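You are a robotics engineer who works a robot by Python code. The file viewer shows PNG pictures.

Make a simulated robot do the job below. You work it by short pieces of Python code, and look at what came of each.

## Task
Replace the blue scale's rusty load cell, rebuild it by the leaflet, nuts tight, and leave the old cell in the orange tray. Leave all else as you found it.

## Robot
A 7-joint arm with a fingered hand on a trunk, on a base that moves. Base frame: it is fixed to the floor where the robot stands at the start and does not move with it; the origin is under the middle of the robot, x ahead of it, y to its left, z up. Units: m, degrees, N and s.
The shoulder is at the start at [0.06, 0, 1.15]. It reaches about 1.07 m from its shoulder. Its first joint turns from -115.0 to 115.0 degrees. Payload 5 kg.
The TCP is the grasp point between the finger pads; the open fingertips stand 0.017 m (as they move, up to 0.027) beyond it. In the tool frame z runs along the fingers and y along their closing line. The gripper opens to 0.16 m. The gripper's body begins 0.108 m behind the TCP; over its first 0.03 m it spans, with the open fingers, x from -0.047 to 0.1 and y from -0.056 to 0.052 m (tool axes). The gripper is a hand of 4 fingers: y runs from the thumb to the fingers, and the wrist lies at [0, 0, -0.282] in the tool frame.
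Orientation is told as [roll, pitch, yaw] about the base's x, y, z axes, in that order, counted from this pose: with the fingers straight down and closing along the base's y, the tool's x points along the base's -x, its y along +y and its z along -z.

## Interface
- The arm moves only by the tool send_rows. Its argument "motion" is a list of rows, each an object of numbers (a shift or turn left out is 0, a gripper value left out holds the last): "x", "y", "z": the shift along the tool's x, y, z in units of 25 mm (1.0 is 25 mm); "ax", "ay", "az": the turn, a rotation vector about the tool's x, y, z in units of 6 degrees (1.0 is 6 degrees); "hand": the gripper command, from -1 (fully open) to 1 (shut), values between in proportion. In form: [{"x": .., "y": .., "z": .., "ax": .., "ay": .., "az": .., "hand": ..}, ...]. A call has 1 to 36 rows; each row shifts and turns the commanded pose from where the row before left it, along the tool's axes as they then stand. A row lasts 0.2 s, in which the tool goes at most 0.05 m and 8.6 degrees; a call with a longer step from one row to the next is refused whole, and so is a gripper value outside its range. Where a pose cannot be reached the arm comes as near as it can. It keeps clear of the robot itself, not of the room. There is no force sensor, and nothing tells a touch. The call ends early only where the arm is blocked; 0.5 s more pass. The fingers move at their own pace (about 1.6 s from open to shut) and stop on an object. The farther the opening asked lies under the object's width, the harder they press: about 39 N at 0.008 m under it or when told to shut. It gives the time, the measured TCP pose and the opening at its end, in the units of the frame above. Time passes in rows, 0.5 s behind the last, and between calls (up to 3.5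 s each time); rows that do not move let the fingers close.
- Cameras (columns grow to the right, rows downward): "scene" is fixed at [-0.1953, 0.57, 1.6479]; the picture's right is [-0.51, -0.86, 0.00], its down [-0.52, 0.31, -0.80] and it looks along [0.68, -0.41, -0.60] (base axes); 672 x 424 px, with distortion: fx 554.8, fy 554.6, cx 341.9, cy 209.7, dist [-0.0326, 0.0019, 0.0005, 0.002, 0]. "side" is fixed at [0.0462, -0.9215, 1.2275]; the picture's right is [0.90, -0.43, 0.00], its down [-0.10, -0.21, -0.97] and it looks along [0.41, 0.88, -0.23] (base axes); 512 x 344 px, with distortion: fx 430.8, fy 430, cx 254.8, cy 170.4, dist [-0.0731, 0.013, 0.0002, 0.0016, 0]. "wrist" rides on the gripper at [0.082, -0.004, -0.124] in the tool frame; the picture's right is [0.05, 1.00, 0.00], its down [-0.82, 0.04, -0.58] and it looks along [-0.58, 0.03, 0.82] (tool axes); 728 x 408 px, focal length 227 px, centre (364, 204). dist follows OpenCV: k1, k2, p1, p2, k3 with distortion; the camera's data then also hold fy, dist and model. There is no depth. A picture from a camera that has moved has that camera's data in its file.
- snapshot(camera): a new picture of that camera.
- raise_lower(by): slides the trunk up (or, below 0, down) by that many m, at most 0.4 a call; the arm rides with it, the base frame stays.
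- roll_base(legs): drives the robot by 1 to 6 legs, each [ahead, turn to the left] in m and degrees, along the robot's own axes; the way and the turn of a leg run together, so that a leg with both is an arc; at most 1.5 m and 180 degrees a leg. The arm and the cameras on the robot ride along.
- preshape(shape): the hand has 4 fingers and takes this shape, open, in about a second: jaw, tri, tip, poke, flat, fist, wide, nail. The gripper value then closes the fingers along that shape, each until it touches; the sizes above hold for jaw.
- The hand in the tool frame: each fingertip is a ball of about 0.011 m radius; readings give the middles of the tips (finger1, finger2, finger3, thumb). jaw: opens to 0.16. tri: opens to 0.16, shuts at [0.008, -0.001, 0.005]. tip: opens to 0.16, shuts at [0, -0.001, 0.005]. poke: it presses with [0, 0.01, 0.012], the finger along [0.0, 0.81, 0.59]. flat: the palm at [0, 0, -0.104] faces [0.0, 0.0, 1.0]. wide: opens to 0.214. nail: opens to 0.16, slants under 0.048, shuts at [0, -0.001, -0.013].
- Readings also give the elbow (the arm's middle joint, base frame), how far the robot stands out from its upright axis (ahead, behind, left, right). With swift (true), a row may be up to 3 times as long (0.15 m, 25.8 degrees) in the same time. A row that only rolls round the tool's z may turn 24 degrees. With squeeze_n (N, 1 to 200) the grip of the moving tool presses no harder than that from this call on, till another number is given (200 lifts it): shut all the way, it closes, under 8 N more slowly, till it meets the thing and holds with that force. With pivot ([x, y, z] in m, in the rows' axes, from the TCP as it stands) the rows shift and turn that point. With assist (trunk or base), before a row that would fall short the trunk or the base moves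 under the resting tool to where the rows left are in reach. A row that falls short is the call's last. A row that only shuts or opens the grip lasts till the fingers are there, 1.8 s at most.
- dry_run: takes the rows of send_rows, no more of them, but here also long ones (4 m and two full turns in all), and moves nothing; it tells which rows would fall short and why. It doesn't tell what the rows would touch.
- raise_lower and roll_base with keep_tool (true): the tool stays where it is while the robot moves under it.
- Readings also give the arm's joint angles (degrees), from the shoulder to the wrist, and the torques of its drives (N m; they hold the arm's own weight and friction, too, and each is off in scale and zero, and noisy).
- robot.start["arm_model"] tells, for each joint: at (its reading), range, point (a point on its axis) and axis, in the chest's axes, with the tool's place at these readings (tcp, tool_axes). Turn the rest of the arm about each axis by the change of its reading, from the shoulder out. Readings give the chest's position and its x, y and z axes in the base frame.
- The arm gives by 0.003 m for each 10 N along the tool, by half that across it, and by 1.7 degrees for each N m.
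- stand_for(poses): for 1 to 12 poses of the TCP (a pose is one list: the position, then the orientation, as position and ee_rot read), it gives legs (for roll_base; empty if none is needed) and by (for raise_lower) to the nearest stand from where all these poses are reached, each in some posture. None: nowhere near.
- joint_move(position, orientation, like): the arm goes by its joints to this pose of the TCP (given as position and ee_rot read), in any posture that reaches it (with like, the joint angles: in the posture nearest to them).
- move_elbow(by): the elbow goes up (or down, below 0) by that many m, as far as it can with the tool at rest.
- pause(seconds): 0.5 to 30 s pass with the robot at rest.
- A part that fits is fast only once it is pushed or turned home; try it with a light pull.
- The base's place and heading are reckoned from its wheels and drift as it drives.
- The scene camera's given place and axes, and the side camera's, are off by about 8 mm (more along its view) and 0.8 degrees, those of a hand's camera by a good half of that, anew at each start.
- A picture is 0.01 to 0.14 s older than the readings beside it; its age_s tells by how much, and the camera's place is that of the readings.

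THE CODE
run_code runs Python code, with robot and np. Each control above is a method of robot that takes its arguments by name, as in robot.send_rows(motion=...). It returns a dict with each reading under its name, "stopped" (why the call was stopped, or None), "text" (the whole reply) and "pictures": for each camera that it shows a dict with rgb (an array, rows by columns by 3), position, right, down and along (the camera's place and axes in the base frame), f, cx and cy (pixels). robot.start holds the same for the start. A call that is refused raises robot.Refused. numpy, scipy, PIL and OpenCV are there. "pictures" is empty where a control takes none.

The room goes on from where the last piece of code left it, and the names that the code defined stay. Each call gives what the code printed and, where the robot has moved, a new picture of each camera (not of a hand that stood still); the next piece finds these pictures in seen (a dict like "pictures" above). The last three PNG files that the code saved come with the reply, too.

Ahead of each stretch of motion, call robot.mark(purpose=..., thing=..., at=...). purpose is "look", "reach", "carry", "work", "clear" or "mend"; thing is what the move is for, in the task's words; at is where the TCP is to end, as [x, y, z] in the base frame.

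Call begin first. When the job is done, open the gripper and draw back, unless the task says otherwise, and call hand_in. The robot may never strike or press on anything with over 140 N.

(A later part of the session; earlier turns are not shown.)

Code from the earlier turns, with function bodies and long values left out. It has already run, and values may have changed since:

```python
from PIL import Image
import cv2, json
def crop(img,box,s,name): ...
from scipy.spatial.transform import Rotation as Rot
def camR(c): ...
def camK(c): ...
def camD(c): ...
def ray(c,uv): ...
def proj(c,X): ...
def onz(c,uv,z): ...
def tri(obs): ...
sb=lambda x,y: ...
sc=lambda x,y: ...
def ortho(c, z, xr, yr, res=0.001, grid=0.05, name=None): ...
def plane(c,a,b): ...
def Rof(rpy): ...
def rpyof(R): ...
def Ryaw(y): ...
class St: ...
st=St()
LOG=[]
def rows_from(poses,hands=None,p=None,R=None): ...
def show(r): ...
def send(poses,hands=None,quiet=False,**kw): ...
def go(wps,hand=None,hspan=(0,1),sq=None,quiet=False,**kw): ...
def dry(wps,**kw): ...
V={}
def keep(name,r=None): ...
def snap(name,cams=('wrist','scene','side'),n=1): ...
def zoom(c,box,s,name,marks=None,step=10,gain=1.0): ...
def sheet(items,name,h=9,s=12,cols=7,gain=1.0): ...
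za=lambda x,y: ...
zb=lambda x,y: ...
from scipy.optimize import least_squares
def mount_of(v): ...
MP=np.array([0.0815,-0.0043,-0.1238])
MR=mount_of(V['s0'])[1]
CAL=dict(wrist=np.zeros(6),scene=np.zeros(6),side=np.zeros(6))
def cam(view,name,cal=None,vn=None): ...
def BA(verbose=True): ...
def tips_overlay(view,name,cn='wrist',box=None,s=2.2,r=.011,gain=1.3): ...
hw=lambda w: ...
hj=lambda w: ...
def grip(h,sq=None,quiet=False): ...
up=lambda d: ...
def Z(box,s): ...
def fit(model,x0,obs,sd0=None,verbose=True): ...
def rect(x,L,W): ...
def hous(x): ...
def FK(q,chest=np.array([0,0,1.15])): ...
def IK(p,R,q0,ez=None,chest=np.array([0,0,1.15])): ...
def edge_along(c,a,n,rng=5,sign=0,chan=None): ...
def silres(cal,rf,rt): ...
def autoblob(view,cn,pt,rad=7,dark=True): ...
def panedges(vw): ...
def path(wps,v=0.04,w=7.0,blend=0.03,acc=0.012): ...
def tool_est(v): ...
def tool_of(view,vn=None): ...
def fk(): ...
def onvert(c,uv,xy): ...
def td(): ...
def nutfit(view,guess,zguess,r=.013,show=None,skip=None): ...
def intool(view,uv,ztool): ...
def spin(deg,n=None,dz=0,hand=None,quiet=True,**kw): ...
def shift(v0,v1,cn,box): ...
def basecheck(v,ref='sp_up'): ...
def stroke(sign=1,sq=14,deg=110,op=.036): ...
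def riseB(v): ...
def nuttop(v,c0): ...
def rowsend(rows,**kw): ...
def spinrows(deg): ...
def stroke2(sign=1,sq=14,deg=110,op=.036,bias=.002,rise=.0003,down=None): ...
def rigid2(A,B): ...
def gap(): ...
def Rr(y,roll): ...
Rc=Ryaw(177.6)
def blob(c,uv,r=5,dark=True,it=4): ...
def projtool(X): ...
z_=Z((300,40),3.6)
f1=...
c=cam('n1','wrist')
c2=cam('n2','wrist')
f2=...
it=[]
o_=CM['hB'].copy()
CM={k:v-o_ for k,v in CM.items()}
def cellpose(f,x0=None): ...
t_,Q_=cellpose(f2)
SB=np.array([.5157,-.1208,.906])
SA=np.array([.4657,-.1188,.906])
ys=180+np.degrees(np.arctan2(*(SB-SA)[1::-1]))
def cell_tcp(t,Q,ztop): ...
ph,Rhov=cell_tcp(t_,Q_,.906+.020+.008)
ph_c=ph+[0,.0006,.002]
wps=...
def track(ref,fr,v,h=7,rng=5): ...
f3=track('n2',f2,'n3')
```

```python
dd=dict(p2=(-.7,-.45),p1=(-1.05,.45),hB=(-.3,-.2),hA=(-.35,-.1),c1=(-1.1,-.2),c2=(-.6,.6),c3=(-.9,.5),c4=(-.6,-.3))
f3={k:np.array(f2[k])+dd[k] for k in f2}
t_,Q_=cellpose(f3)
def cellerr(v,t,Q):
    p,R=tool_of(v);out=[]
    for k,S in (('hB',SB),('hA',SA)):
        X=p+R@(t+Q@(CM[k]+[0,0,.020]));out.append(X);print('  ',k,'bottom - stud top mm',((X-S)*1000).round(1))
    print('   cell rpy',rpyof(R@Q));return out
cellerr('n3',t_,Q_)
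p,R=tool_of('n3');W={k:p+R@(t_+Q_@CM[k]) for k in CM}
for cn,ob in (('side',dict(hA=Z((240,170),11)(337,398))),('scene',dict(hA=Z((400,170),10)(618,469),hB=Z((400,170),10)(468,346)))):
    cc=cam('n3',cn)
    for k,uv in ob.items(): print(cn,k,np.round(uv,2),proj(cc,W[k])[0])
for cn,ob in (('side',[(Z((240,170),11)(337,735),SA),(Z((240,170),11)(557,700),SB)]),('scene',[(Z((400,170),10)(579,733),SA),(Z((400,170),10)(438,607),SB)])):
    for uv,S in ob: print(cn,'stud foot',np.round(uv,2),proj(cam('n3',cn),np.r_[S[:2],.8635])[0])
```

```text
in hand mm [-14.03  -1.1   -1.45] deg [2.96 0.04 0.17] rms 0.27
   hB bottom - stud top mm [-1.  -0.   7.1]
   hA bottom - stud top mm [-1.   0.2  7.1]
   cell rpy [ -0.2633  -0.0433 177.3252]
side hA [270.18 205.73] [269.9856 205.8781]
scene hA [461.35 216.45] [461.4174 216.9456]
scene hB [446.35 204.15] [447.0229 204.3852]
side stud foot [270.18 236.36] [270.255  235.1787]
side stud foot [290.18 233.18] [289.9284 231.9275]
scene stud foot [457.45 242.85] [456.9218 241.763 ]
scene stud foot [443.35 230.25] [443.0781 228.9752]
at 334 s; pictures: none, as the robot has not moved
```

```python
def here(name='tmp'):
    r=st.last;V[name]=dict(pics={},p=np.array(r['position']),R=Rof(r['ee_rot']),r=r,tips=np.array(r['fingertips']));return name
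Rins=Rot.from_rotvec(np.radians([0,0,.25])).as_matrix()@st.R
go([(st.p+[.0008,0,-.0048],Rins,.003)]);fk()
cellerr(here(),t_,Q_);
```

```text
t 334.5 pos [0.5296, -0.123, 0.9281] rot [2.6, -0.1, 178.0] w 0.021 stopped None
  err mm [-0.8698 -1.5432 -1.7248] q [-44.1, 60.9, -79.4, 114.9, 42.5, 79.4, 6.2] tq [0.92, -17.61, -19.2, -3.83, 0.05, -0.43, -0.09]
  est [ 0.5293 -0.1231  0.9277] est-cmd [-1.2 -1.6 -2.1] [ 0.22  0.01 -0.04]
   hB bottom - stud top mm [-0.4 -0.5  3.1]
   hA bottom - stud top mm [-0.5 -0.7  3.2]
   cell rpy [ -0.3178  -0.0415 177.865 ]
at 335 s; pictures: scene, wrist, side
```

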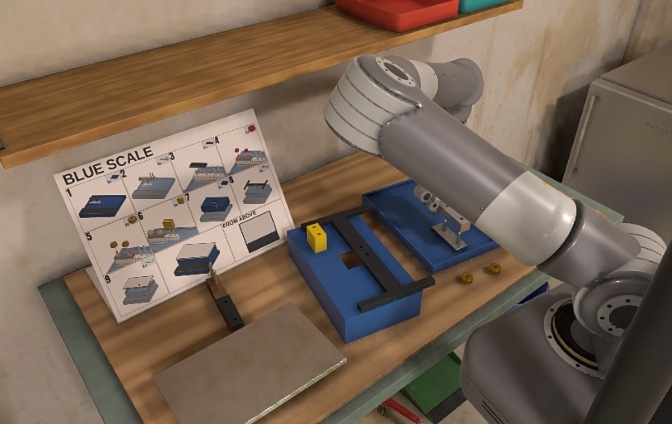

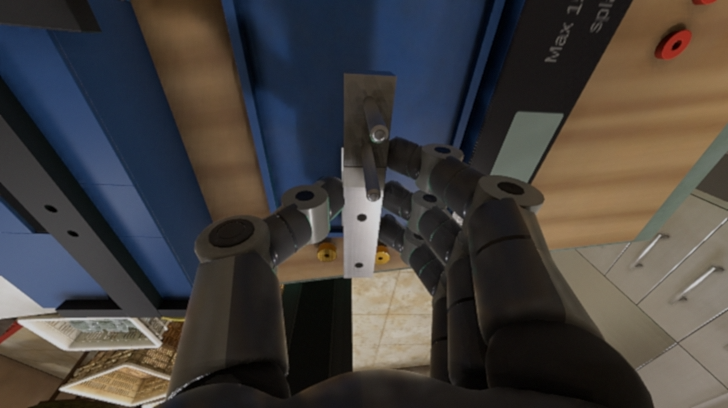

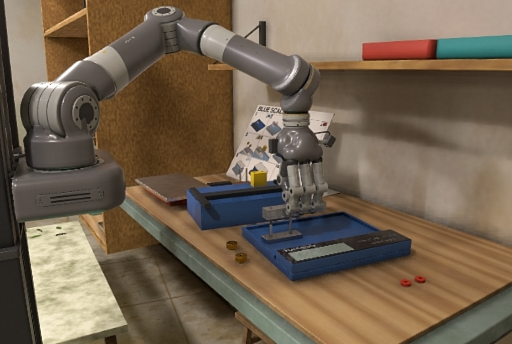

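```python
p0=st.p+[.0003,.0005,0]
r=send([(p0+up(-d),Rins) for d in (.0012,.0028,.0044,.006,.0075)]);fk();print(r['fingertips'])
snap('n4',n=2);cellerr('n4',t_,Q_)
f4=track('n3',f3,'n4')
zoom(V['n4']['pics']['side'],(240,170,340,250),11,'b.png',gain=1.3)
```

```text
t 335.9 pos [0.5309, -0.1219, 0.9211] rot [2.6, -0.1, 178.0] w 0.021 stopped None
  err mm [ 0.1302 -0.9432 -1.2248] q [-43.9, 61.4, -78.8, 115.0, 43.4, 78.9, 6.2] tq [1.03, -17.12, -18.74, -3.93, 0.21, -0.4, -0.14]
  est [ 0.53   -0.1223  0.9211] est-cmd [-0.7 -1.4 -1.3] [ 0.22  0.01 -0.07]
[[0.0307, 0.019, 0.0061], [0.0003, 0.0194, 0.0061], [-0.0297, 0.0185, 0.0065], [0.0, -0.0234, 0.0038]]
   hB bottom - stud top mm [ 0.2  0.1 -3.4]
   hA bottom - stud top mm [ 0.1 -0.1 -3.4]
   cell rpy [ -0.3046  -0.0626 177.8485]
   p2 [-0.4 -0.4] 0.99;   p1 [-0.4 -0.2] 0.99;   hB [-0.1  0.2] 1.0;   hA [-0.2  0.2] 1.0;   c1 [-0.1  0.2] 0.99;   c2 [-0.4 -0.2] 0.98;   c3 [0.4 1.6] 0.84;   c4 [-2.4  1.1] 0.7;
at 336 s; pictures: scene, wrist, side, b.png
```

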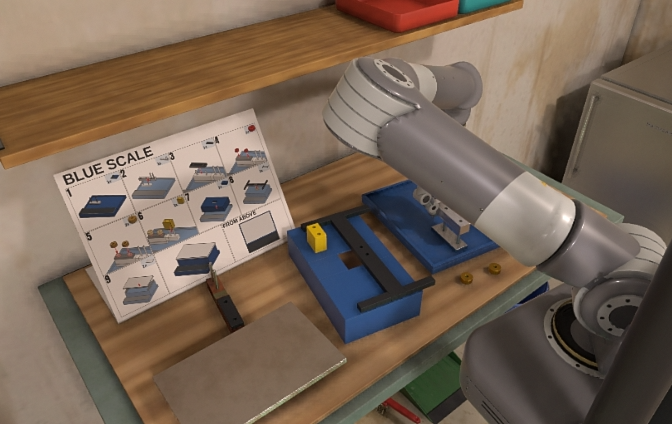

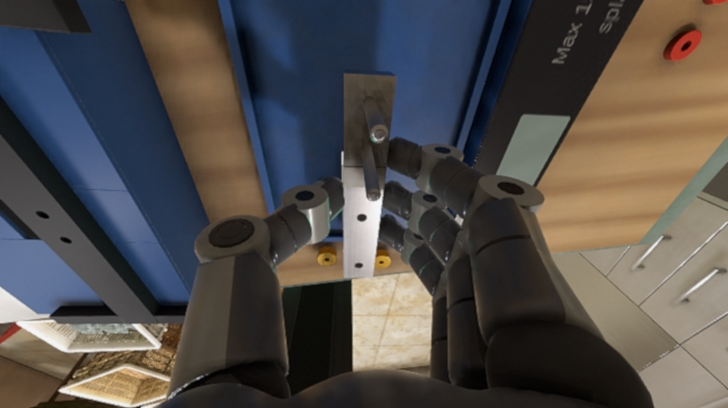

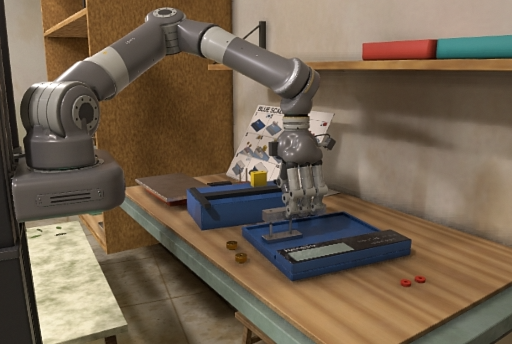

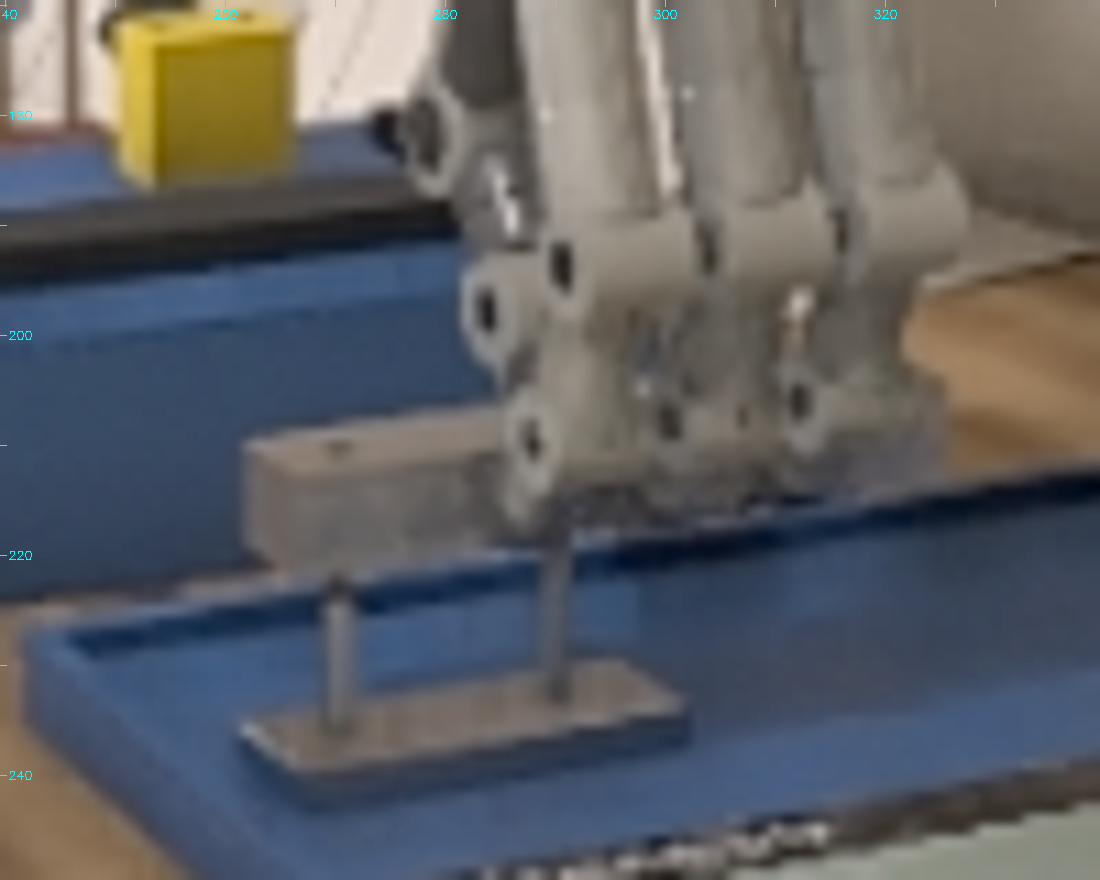

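```python
p1=st.p+[-.0006,-.0002,-.0385]
go([(p1,Rins,.006)]);fk();print(st.last['fingertips'])
snap('n5',n=2);cellerr('n5',t_,Q_)
f5=track('n4',f4,'n5')
basecheck('n5','w7')
zoom(V['n5']['pics']['side'],(240,180,340,260),11,'b.png',gain=1.3)
zoom(V['n5']['pics']['wrist'],(300,40,440,310),3.6,'a.png',gain=1.3)
```

```text
t 337.7 pos [0.5302, -0.1226, 0.8816] rot [2.6, 0.0, 177.9] w 0.021 stopped None
  err mm [ 0.0302 -1.4432 -2.2248] q [-42.5, 65.0, -75.5, 115.6, 49.3, 76.5, 4.8] tq [0.48, -17.52, -18.4, -3.03, 0.07, -0.16, -0.12]
  est [ 0.5294 -0.123   0.8818] est-cmd [-0.7 -1.8 -2. ] [ 0.23 -0.07 -0.13]
[[0.0307, 0.019, 0.0061], [0.0003, 0.0194, 0.0061], [-0.0297, 0.0185, 0.0065], [0.0, -0.0234, 0.0038]]
   hB bottom - stud top mm [ -0.   -0.1 -42.6]
   hA bottom - stud top mm [ -0.1  -0.2 -42.6]
   cell rpy [ -0.3208   0.0187 177.7918]
   p2 [-0.4 -0.1] 0.87;   p1 [-0.4  0.2] 0.98;   hB [ 0.2 -0.2] 0.7;   hA [0.2 0.2] 0.74;   c1 [-0.1 -0.3] 1.0;   c2 [-5.4 -1.2] 0.01;   c3 [ 5.4 -0.2] 0.84;   c4 [1.4 5.4] 0.6;
  base shift px side (array([-0.11,  0.  ]), 0.975) (array([-0.08, -0.05]), 0.995) scene (array([-0.01,  0.02]), 0.994)
at 338 s; pictures: scene, wrist, side, b.png, a.png
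```

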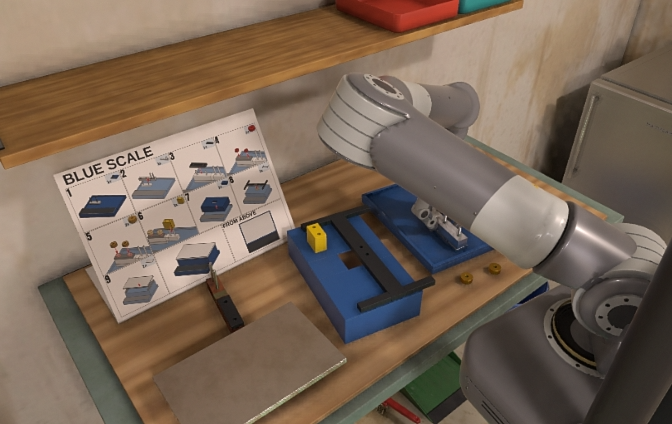

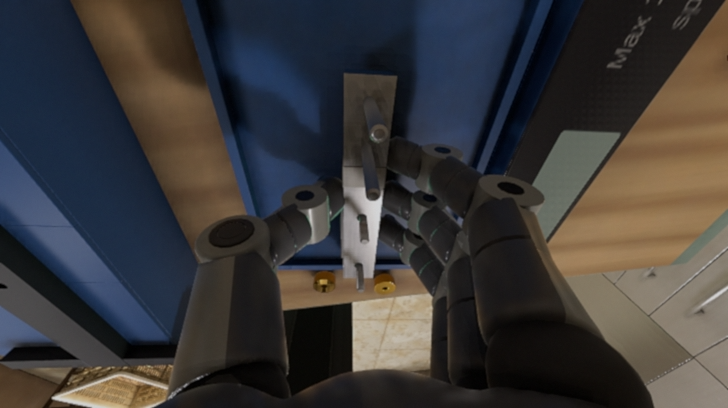

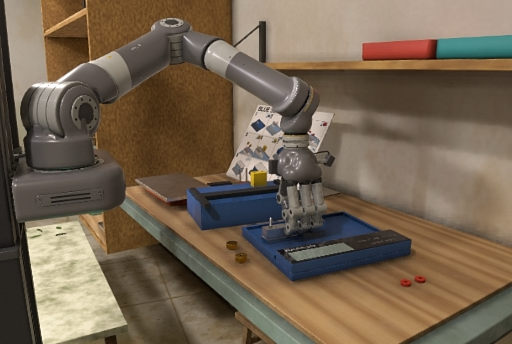

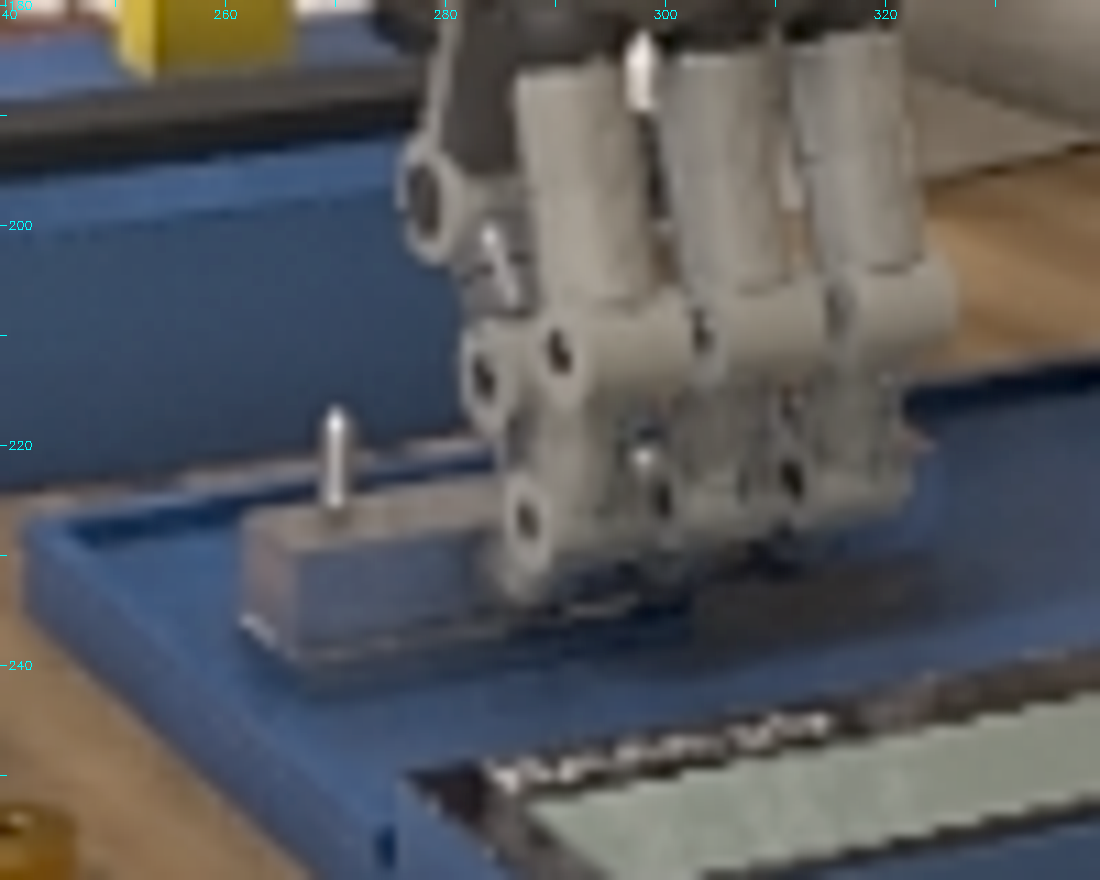

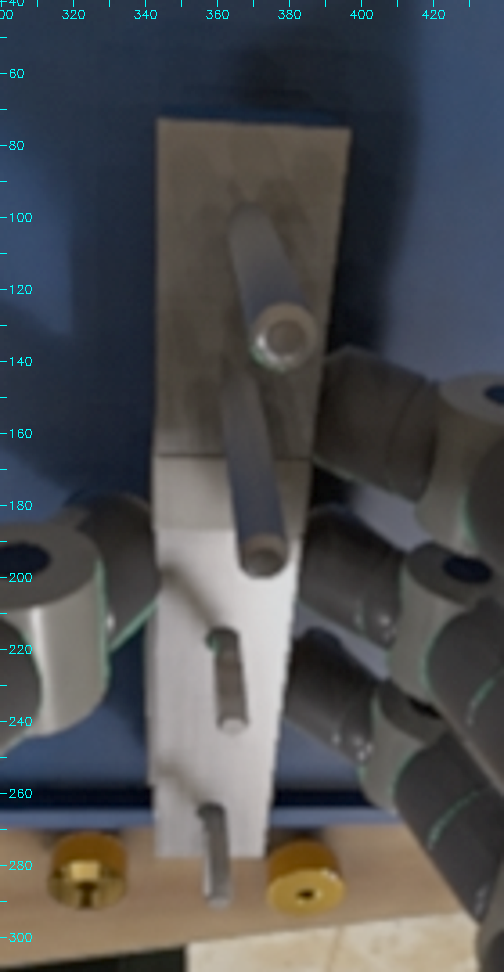

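```python
robot.mark(purpose='work',thing='new load cell (press home)',at=(st.p+up(-.003)).tolist())
go([(st.p+up(-.0032),Rins,.002)]);fk()
grip(hj(.045));fk()
snap('n6',n=2)
zoom(V['n6']['pics']['side'],(240,180,340,260),11,'b.png',gain=1.3)
for v in ('c3','c4'):
    cc=cam(v,'wrist');b1=blob(cc,(362.5,226),7);b2=blob(cc,(360.5,273.5),6);print(v,b1,b2,tool_of(v)[0])
    for zt in (-.005,-.007,-.009): a,b=intool(v,b1,zt),intool(v,b2,zt);print('  ',zt,a,b,np.linalg.norm(a-b).round(4))
# plate holes from other views
for v,cn in (('n0','scene'),('n3','scene')):
    cc=cam(v,cn);print([onz(cc,blob(cc,proj(cc,X)[0],2.5),.8585) for X in ((.557,.3785,.8585),(.507,.381,.8585))])
zoom(V['c4']['pics']['wrist'],(325,160,400,300),7,'a.png',gain=1.8)
zoom(V['n3']['pics']['scene'],(195,260,265,340),12,'c.png',gain=1.6)
```

```text
t 338.1 pos [0.5302, -0.1226, 0.8811] rot [2.6, 0.1, 177.9] w 0.0211 stopped None
  err mm [ 0.0302 -1.4432  0.4752] q [-42.5, 65.1, -75.4, 115.6, 49.5, 76.4, 4.8] tq [1.39, -15.86, -15.11, -2.94, 0.27, -0.41, -0.07]
  est [ 0.5299 -0.122   0.8812] est-cmd [-0.2 -0.8  0.5] [ 0.22 -0.14 -0.12]
t 339.3 pos [0.5282, -0.123, 0.877] rot [2.8, 0.0, 178.1] w 0.0453 stopped None
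  err mm [-1.9698 -1.8432 -3.6248] q [-42.4, 65.2, -75.1, 115.8, 49.9, 76.1, 4.6] tq [0.91, -17.53, -17.61, -2.76, 0.02, -0.33, -0.02]
  tips [[0.0304, 0.0342, 0.0063], [0.0006, 0.0326, 0.0056], [-0.0295, 0.0333, 0.006], [0.0001, -0.0352, 0.004]]
  est [ 0.5285 -0.1222  0.8777] est-cmd [-1.7 -1.  -3. ] [ 0.15 -0.08  0.  ]
c3 [363.2867 225.6892] [361.2765 273.721 ] [0.5711 0.3778 0.8581]
   -0.005 [-0.0185  0.0004 -0.005 ] [-0.0704  0.0014 -0.005 ] 0.0519
   -0.007 [-0.0168  0.0003 -0.007 ] [-0.0678  0.0013 -0.007 ] 0.051
   -0.009 [-0.0151  0.0002 -0.009 ] [-0.0652  0.0012 -0.009 ] 0.0501
c4 [361.456  224.9074] [359.5826 273.4406] [0.5709 0.3769 0.8506]
   -0.005 [-0.0179 -0.0009 -0.005 ] [-0.0701  0.     -0.005 ] 0.0522
   -0.007 [-0.0162 -0.001  -0.007 ] [-0.0675 -0.0001 -0.007 ] 0.0513
   -0.009 [-0.0145 -0.0011 -0.009 ] [-0.0649 -0.0002 -0.009 ] 0.0505
[array([0.5615, 0.3804, 0.8585]), array([0.5112, 0.3813, 0.8585])]
[array([0.5616, 0.3805, 0.8585]), array([0.5112, 0.3814, 0.8585])]
at 339 s; pictures: scene, wrist, side, b.png, a.png, c.png
```

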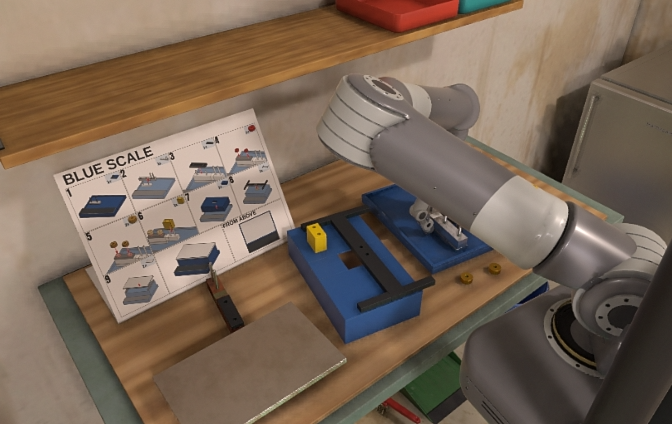

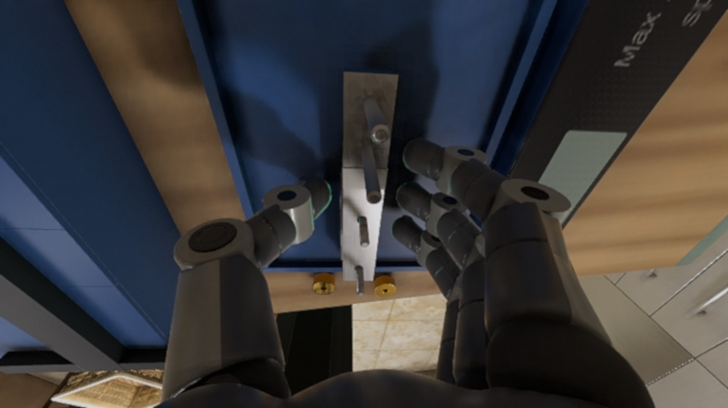

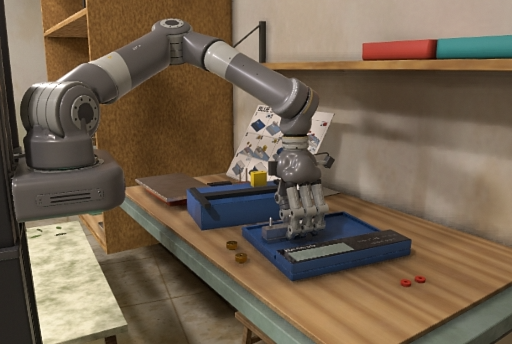

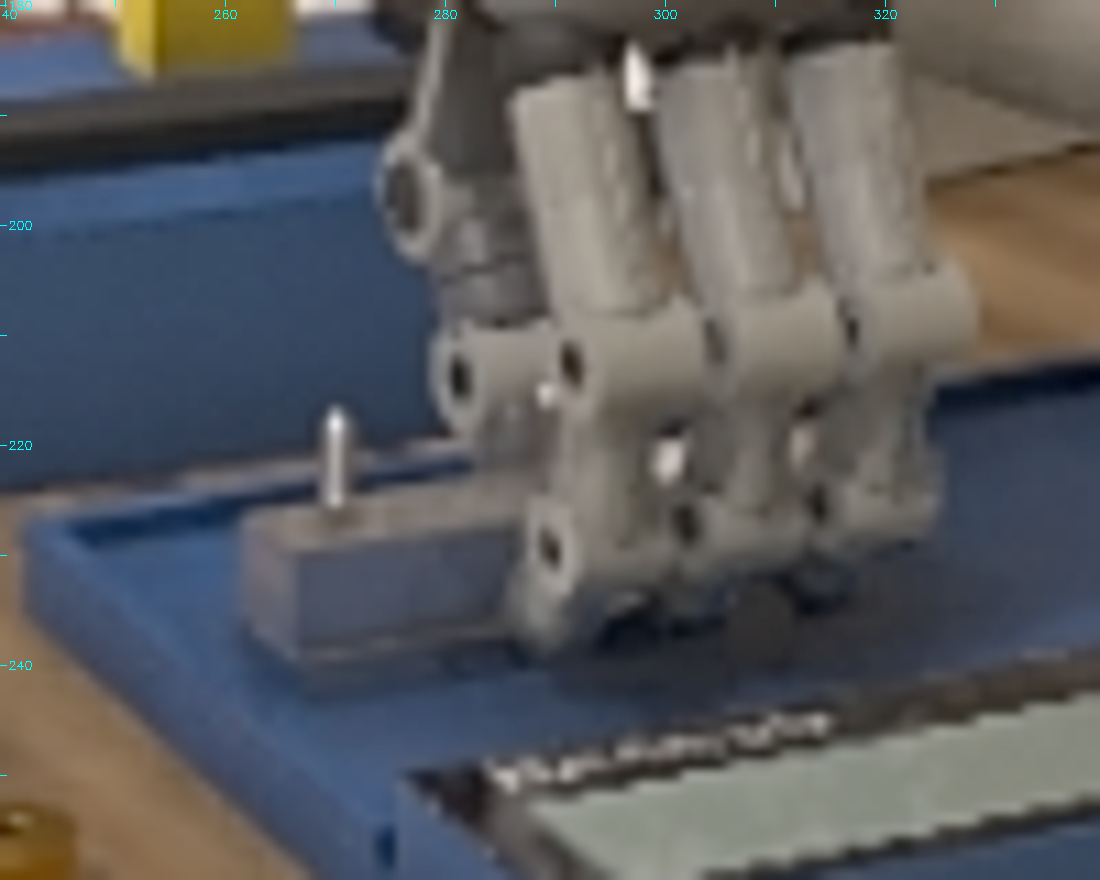

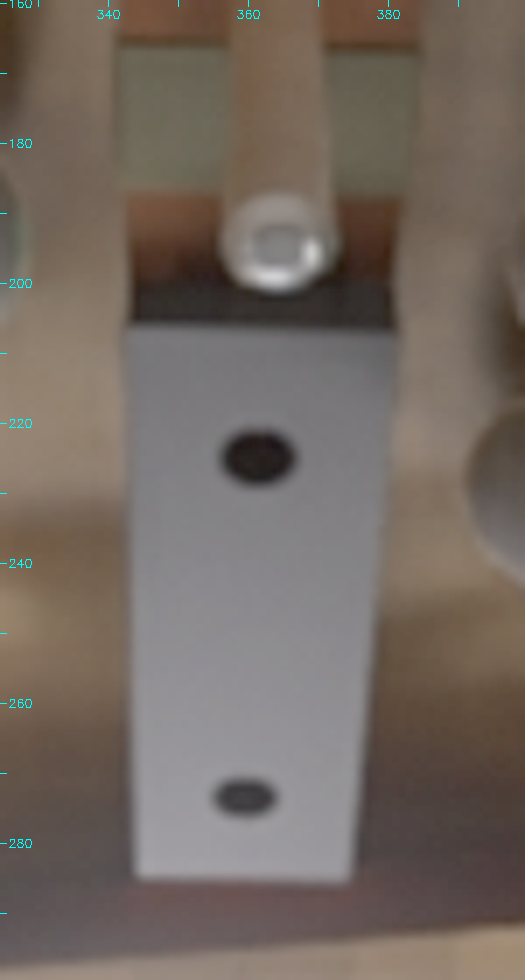

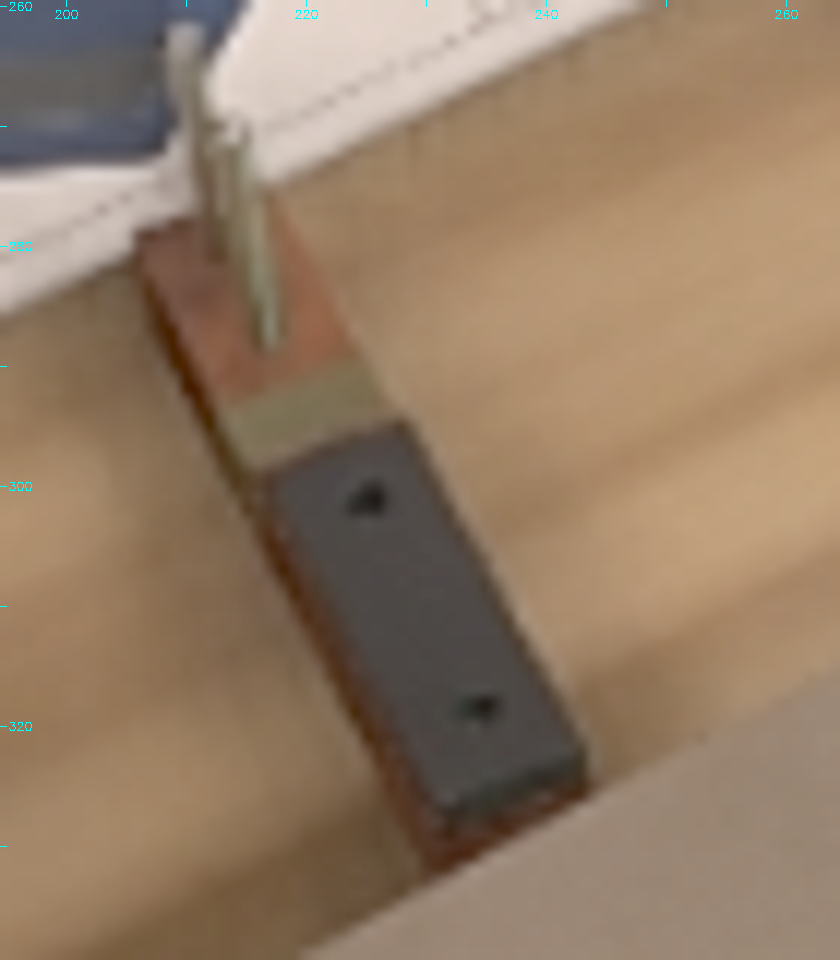

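```python
pp=np.array([.5303,.3790,.8585]);Rpl=Ryaw(178.5)
robot.mark(purpose='reach',thing='clamp plate',at=pp.tolist())
p0=st.p.copy()
go([(p0+up(.095),Rc,.025),((.53,.10,.99),Rc),((.53,.33,.975),Rpl),(pp+up(.07),Rpl,.025)],v=.045);fk()
r=robot.preshape(shape='nail');st.last=r;st.hand=-1;LOG.append(r)
snap('p0',n=2)
cc=cam('p0','wrist');PH=[]
for X in ((.5560,.3787,.859),(.5055,.3802,.859)):
    uv=blob(cc,proj(cc,X)[0],6);c4=cam('c4','wrist');uv4=blob(c4,proj(c4,X)[0],7);print(onz(cc,uv,.859),tri([(cc,uv),(c4,uv4)]))
zoom(cc,(290,60,440,240),5,'a.png',gain=1.5)
zoom(V['p0']['pics']['side'],(240,180,340,260),11,'b.png',gain=1.3)
```

```text
t 343.6 pos [0.5325, 0.379, 0.9264] rot [-0.1, 0.2, 178.3] w 0.0457 stopped None
  err mm [ 2.2  0.  -2.1] q [-84.3, 76.1, -84.1, 90.2, 44.7, 101.3, 55.8] tq [0.7, -21.59, -19.58, -1.68, 0.04, -0.32, -0.19]
  est [0.5319 0.3789 0.9265] est-cmd [ 1.6 -0.1 -2. ] [ 0.06 -0.18 -0.17]
[0.5575 0.3788 0.859 ] (array([0.5583, 0.3788, 0.8617]), [0.0001, 0.0001])
[0.507  0.3803 0.859 ] (array([0.5083, 0.3802, 0.8614]), [0.0001, 0.0001])
at 344 s; pictures: scene, wrist, side, a.png, b.png
```

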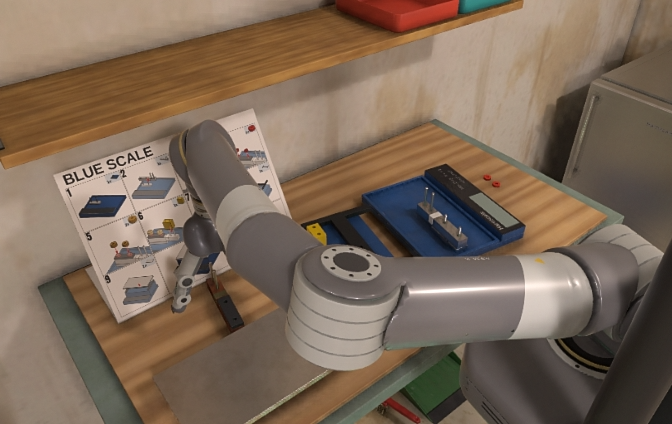

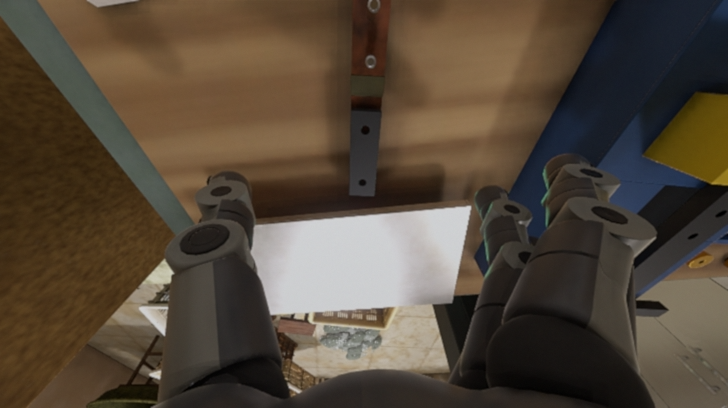

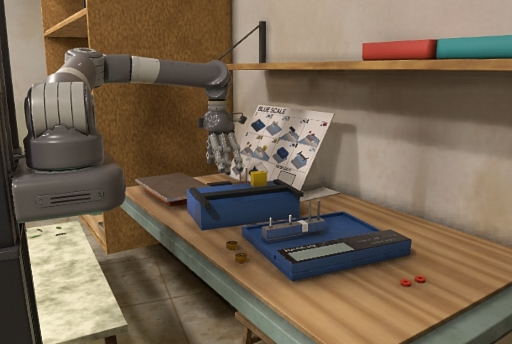

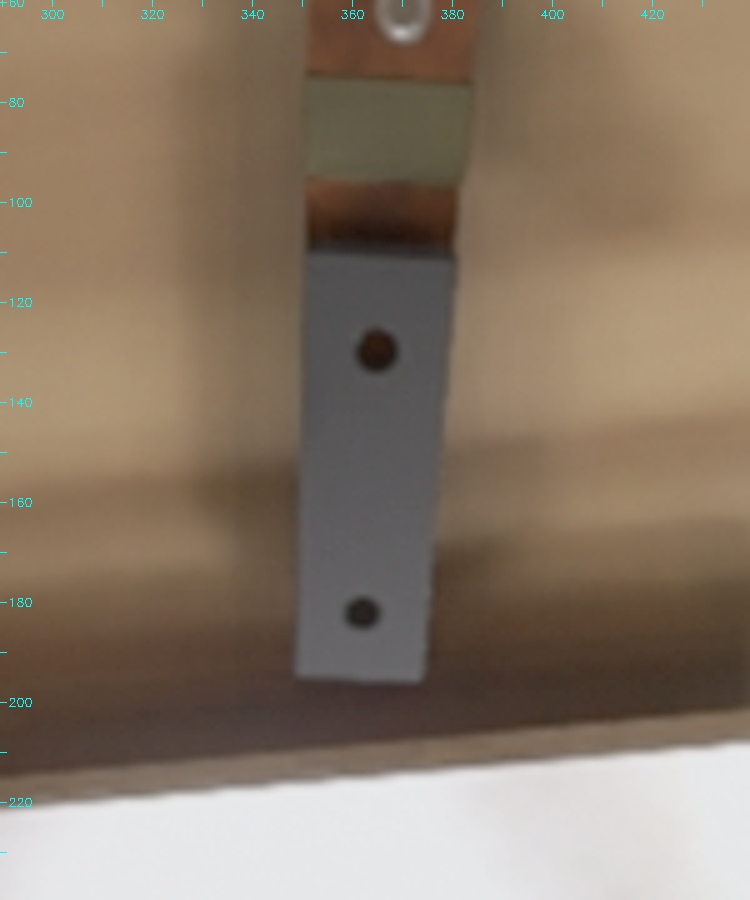

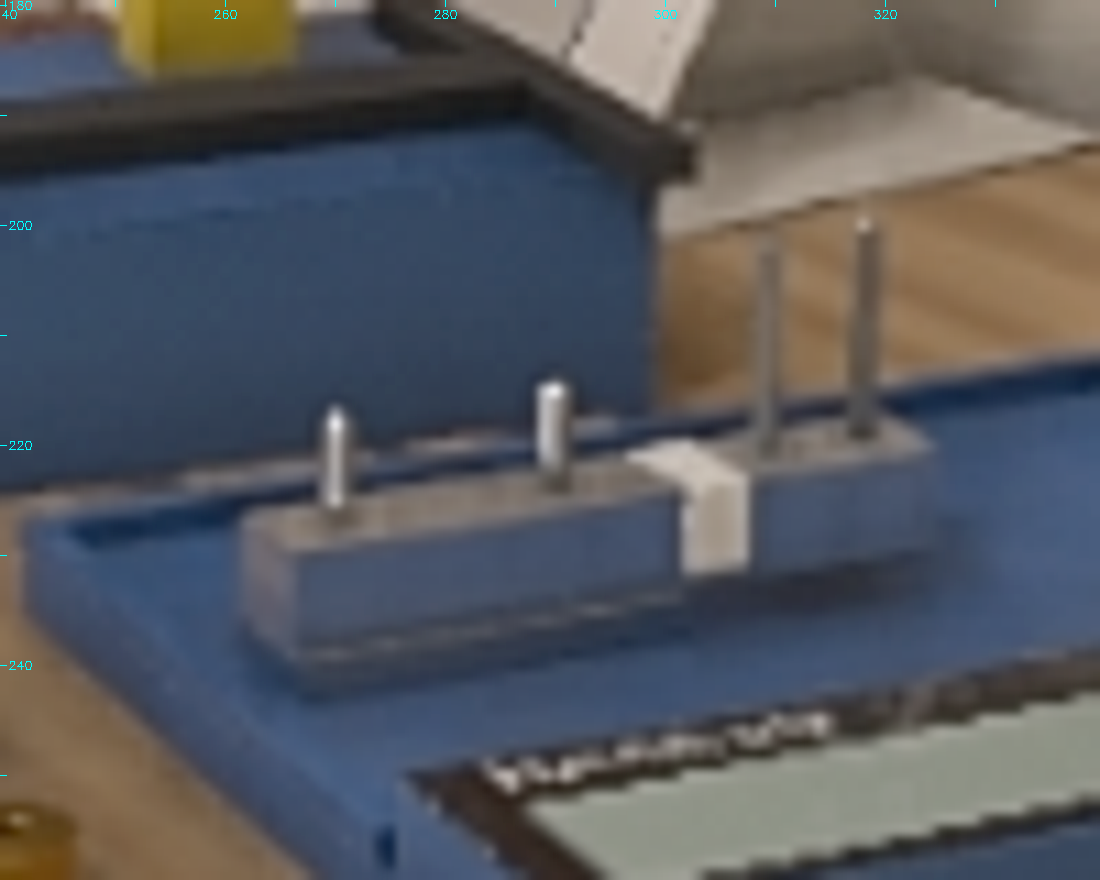

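```python
pp=np.array([.5313,.3782,.8602])
go([(pp+up(.02),Rpl,.007),(pp,Rpl,.005)],hand=hj(.034),hspan=(0,.45),sq=20);fk();print(st.last['fingertips'])
snap('p1',n=2)
cc=cam('p1','wrist')
B=[blob(cc,proj(cc,X)[0],r) for X,r in (((.5578,.3788,.86),8),((.5075,.3803,.86),7))];print(B)
for zt in (0,-.002,-.004): a,b=intool('p1',B[0],zt),intool('p1',B[1],zt);print('  ',zt,a,b,np.linalg.norm(a-b).round(4))
zoom(cc,(290,120,440,270),6,'a.png',gain=1.5,marks=B)
zoom(V['p1']['pics']['scene'],(175,260,275,345),10,'c.png',gain=1.6)
```

```text
t 347.4 pos [0.5315, 0.3788, 0.8582] rot [-0.1, 0.2, 178.3] w 0.033 stopped None
  err mm [ 0.2  0.6 -2. ] q [-83.9, 82.1, -81.0, 91.1, 52.9, 96.9, 56.3] tq [1.26, -21.82, -20.57, -1.56, 0.03, -0.46, -0.06]
  est [0.5315 0.3785 0.8586] est-cmd [ 0.2  0.3 -1.6] [ 0.12 -0.19 -0.2 ]
[[0.0303, 0.1244, -0.0139], [-0.0002, 0.0241, -0.0129], [-0.0296, 0.1222, -0.0128], [0.0006, -0.0328, -0.0116]]
[array([363.2217, 164.8843]), array([359.624 , 229.0856])]
   0 [ 0.025  -0.0019  0.    ] [-0.0261 -0.0019  0.    ] 0.0511
   -0.002 [ 0.0259 -0.002  -0.002 ] [-0.0244 -0.002  -0.002 ] 0.0503
   -0.004 [ 0.0269 -0.0021 -0.004 ] [-0.0226 -0.002  -0.004 ] 0.0495
at 347 s; pictures: scene, wrist, side, a.png, c.png
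```

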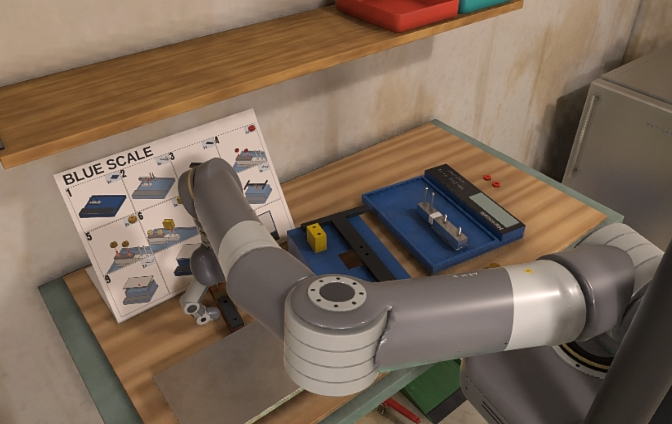

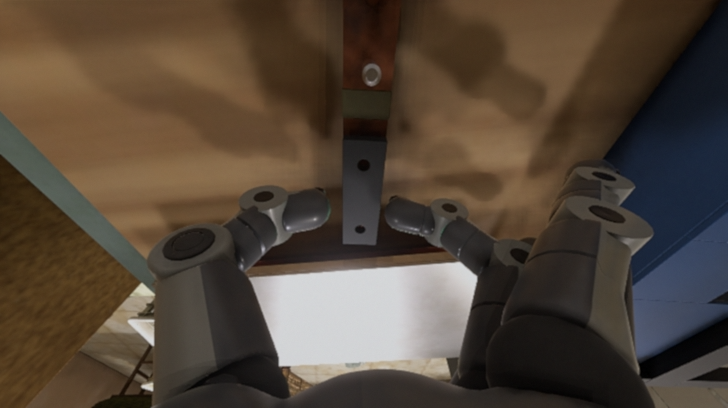

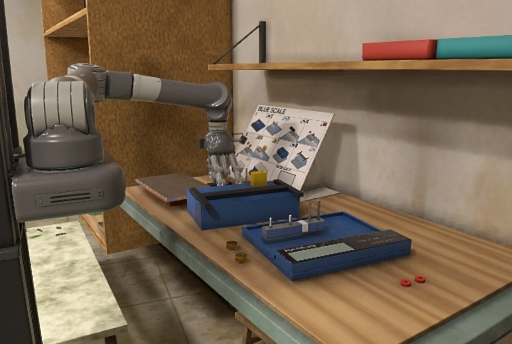

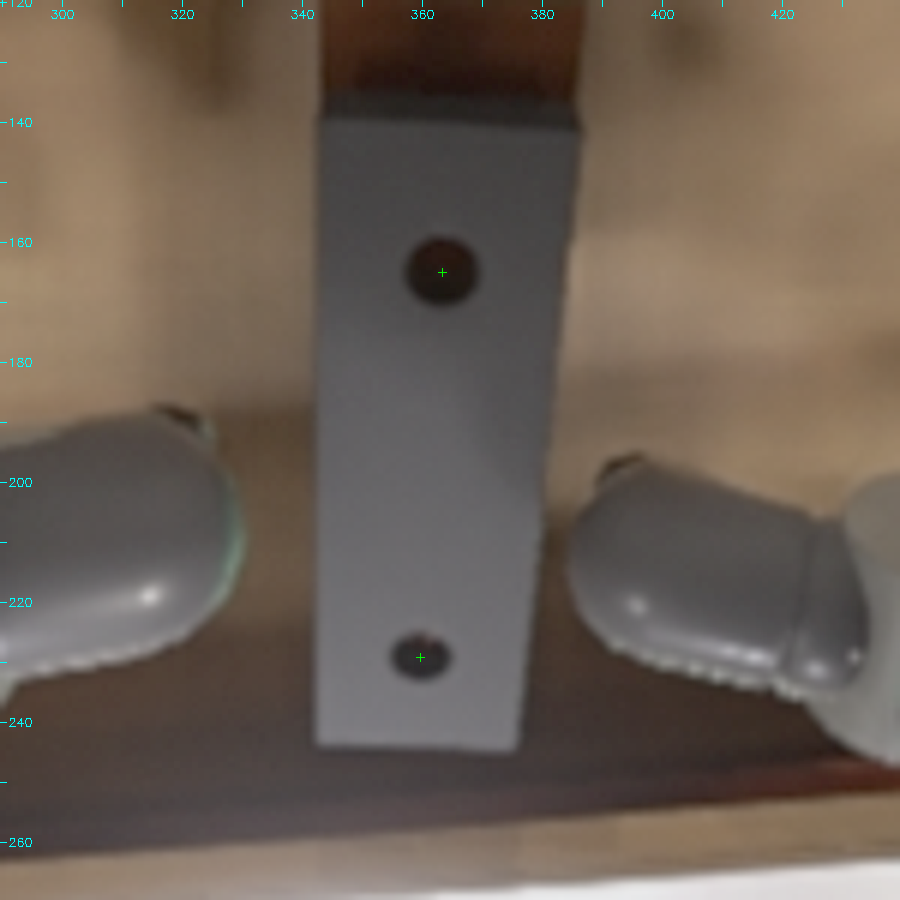

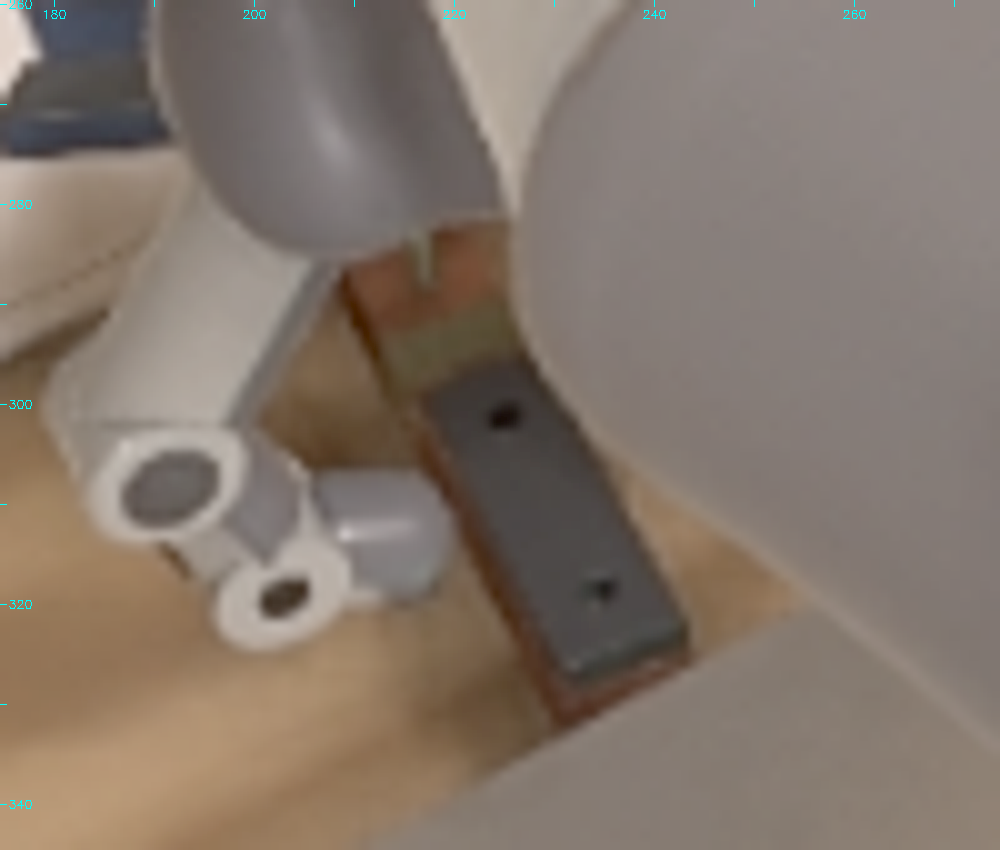

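```python
grip(1,6);fk()
snap('p2',n=2)
robot.mark(purpose='carry',thing='clamp plate',at=[.491,-.121,.888])
r=send([(pp+up(d),st.R) for d in (.001,.004,.008,.012,.015)]);print(r['fingertips'],gap());fk()
snap('p3',n=2)
for v in ('p2','p3'):
    cc=cam(v,'wrist');B2=[blob(cc,uv,r) for uv,r in zip(B,(8,7))];print(v,B2)
    for zt in (0,-.002,-.004): a,b=intool(v,B2[0],zt),intool(v,B2[1],zt);print('  ',zt,a,b,np.linalg.norm(a-b).round(4))
Image.fromarray(np.hstack([zoom(cam(v,'wrist'),(315,110,415,270),6,None,gain=1.5) for v in ('p2','p3')])).save('a.png')
zoom(V['p3']['pics']['scene'],(175,260,275,345),10,'c.png',gain=1.6)
```

```text
t 348.9 pos [0.5316, 0.3788, 0.8577] rot [-0.1, 0.2, 178.4] w 0.0152 stopped None
  err mm [ 0.3  0.6 -2.5] q [-83.9, 82.1, -81.0, 91.0, 52.9, 96.9, 56.3] tq [0.65, -22.75, -20.78, -1.41, -0.08, 0.05, -0.1]
  tips [[0.0304, 0.1082, -0.0021], [-0.0003, 0.0176, -0.0126], [-0.0297, 0.1153, -0.0067], [-0.0005, -0.0243, -0.0125]]
  est [0.5316 0.3789 0.8584] est-cmd [ 0.3  0.7 -1.8] [ 0.13 -0.19 -0.1 ]
t 350.3 pos [0.5318, 0.3772, 0.873] rot [-0.2, 0.2, 178.4] w 0.0147 stopped None
  err mm [ 0.5 -1.  -2.2] q [-84.0, 80.6, -81.5, 91.1, 51.1, 97.6, 56.2] tq [0.86, -22.78, -21.2, -1.51, -0.14, -0.07, -0.07]
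[[0.0297, 0.1027, 0.0024], [-0.0003, 0.0179, -0.011], [-0.0301, 0.0981, 0.0046], [-0.0005, -0.0243, -0.0125]] 0.019600000000000003
  est [0.5316 0.3779 0.8734] est-cmd [ 0.3 -0.3 -1.8] [ 0.18 -0.17 -0.13]
p2 [array([361.7443, 165.3153]), array([358.3213, 229.6077])]
   0 [ 0.0247 -0.0028  0.    ] [-0.0267 -0.0028  0.    ] 0.0513
   -0.002 [ 0.0256 -0.0029 -0.002 ] [-0.0249 -0.0029 -0.002 ] 0.0505
   -0.004 [ 0.0265 -0.0029 -0.004 ] [-0.0231 -0.0029 -0.004 ] 0.0497
p3 [array([361.4321, 165.0948]), array([357.9986, 229.3886])]
   0 [ 0.0248 -0.003   0.    ] [-0.0265 -0.0031  0.    ] 0.0513
   -0.002 [ 0.0257 -0.0031 -0.002 ] [-0.0247 -0.0031 -0.002 ] 0.0505
   -0.004 [ 0.0267 -0.0031 -0.004 ] [-0.023  -0.0032 -0.004 ] 0.0496
at 350 s; pictures: scene, wrist, side, a.png, c.png
```

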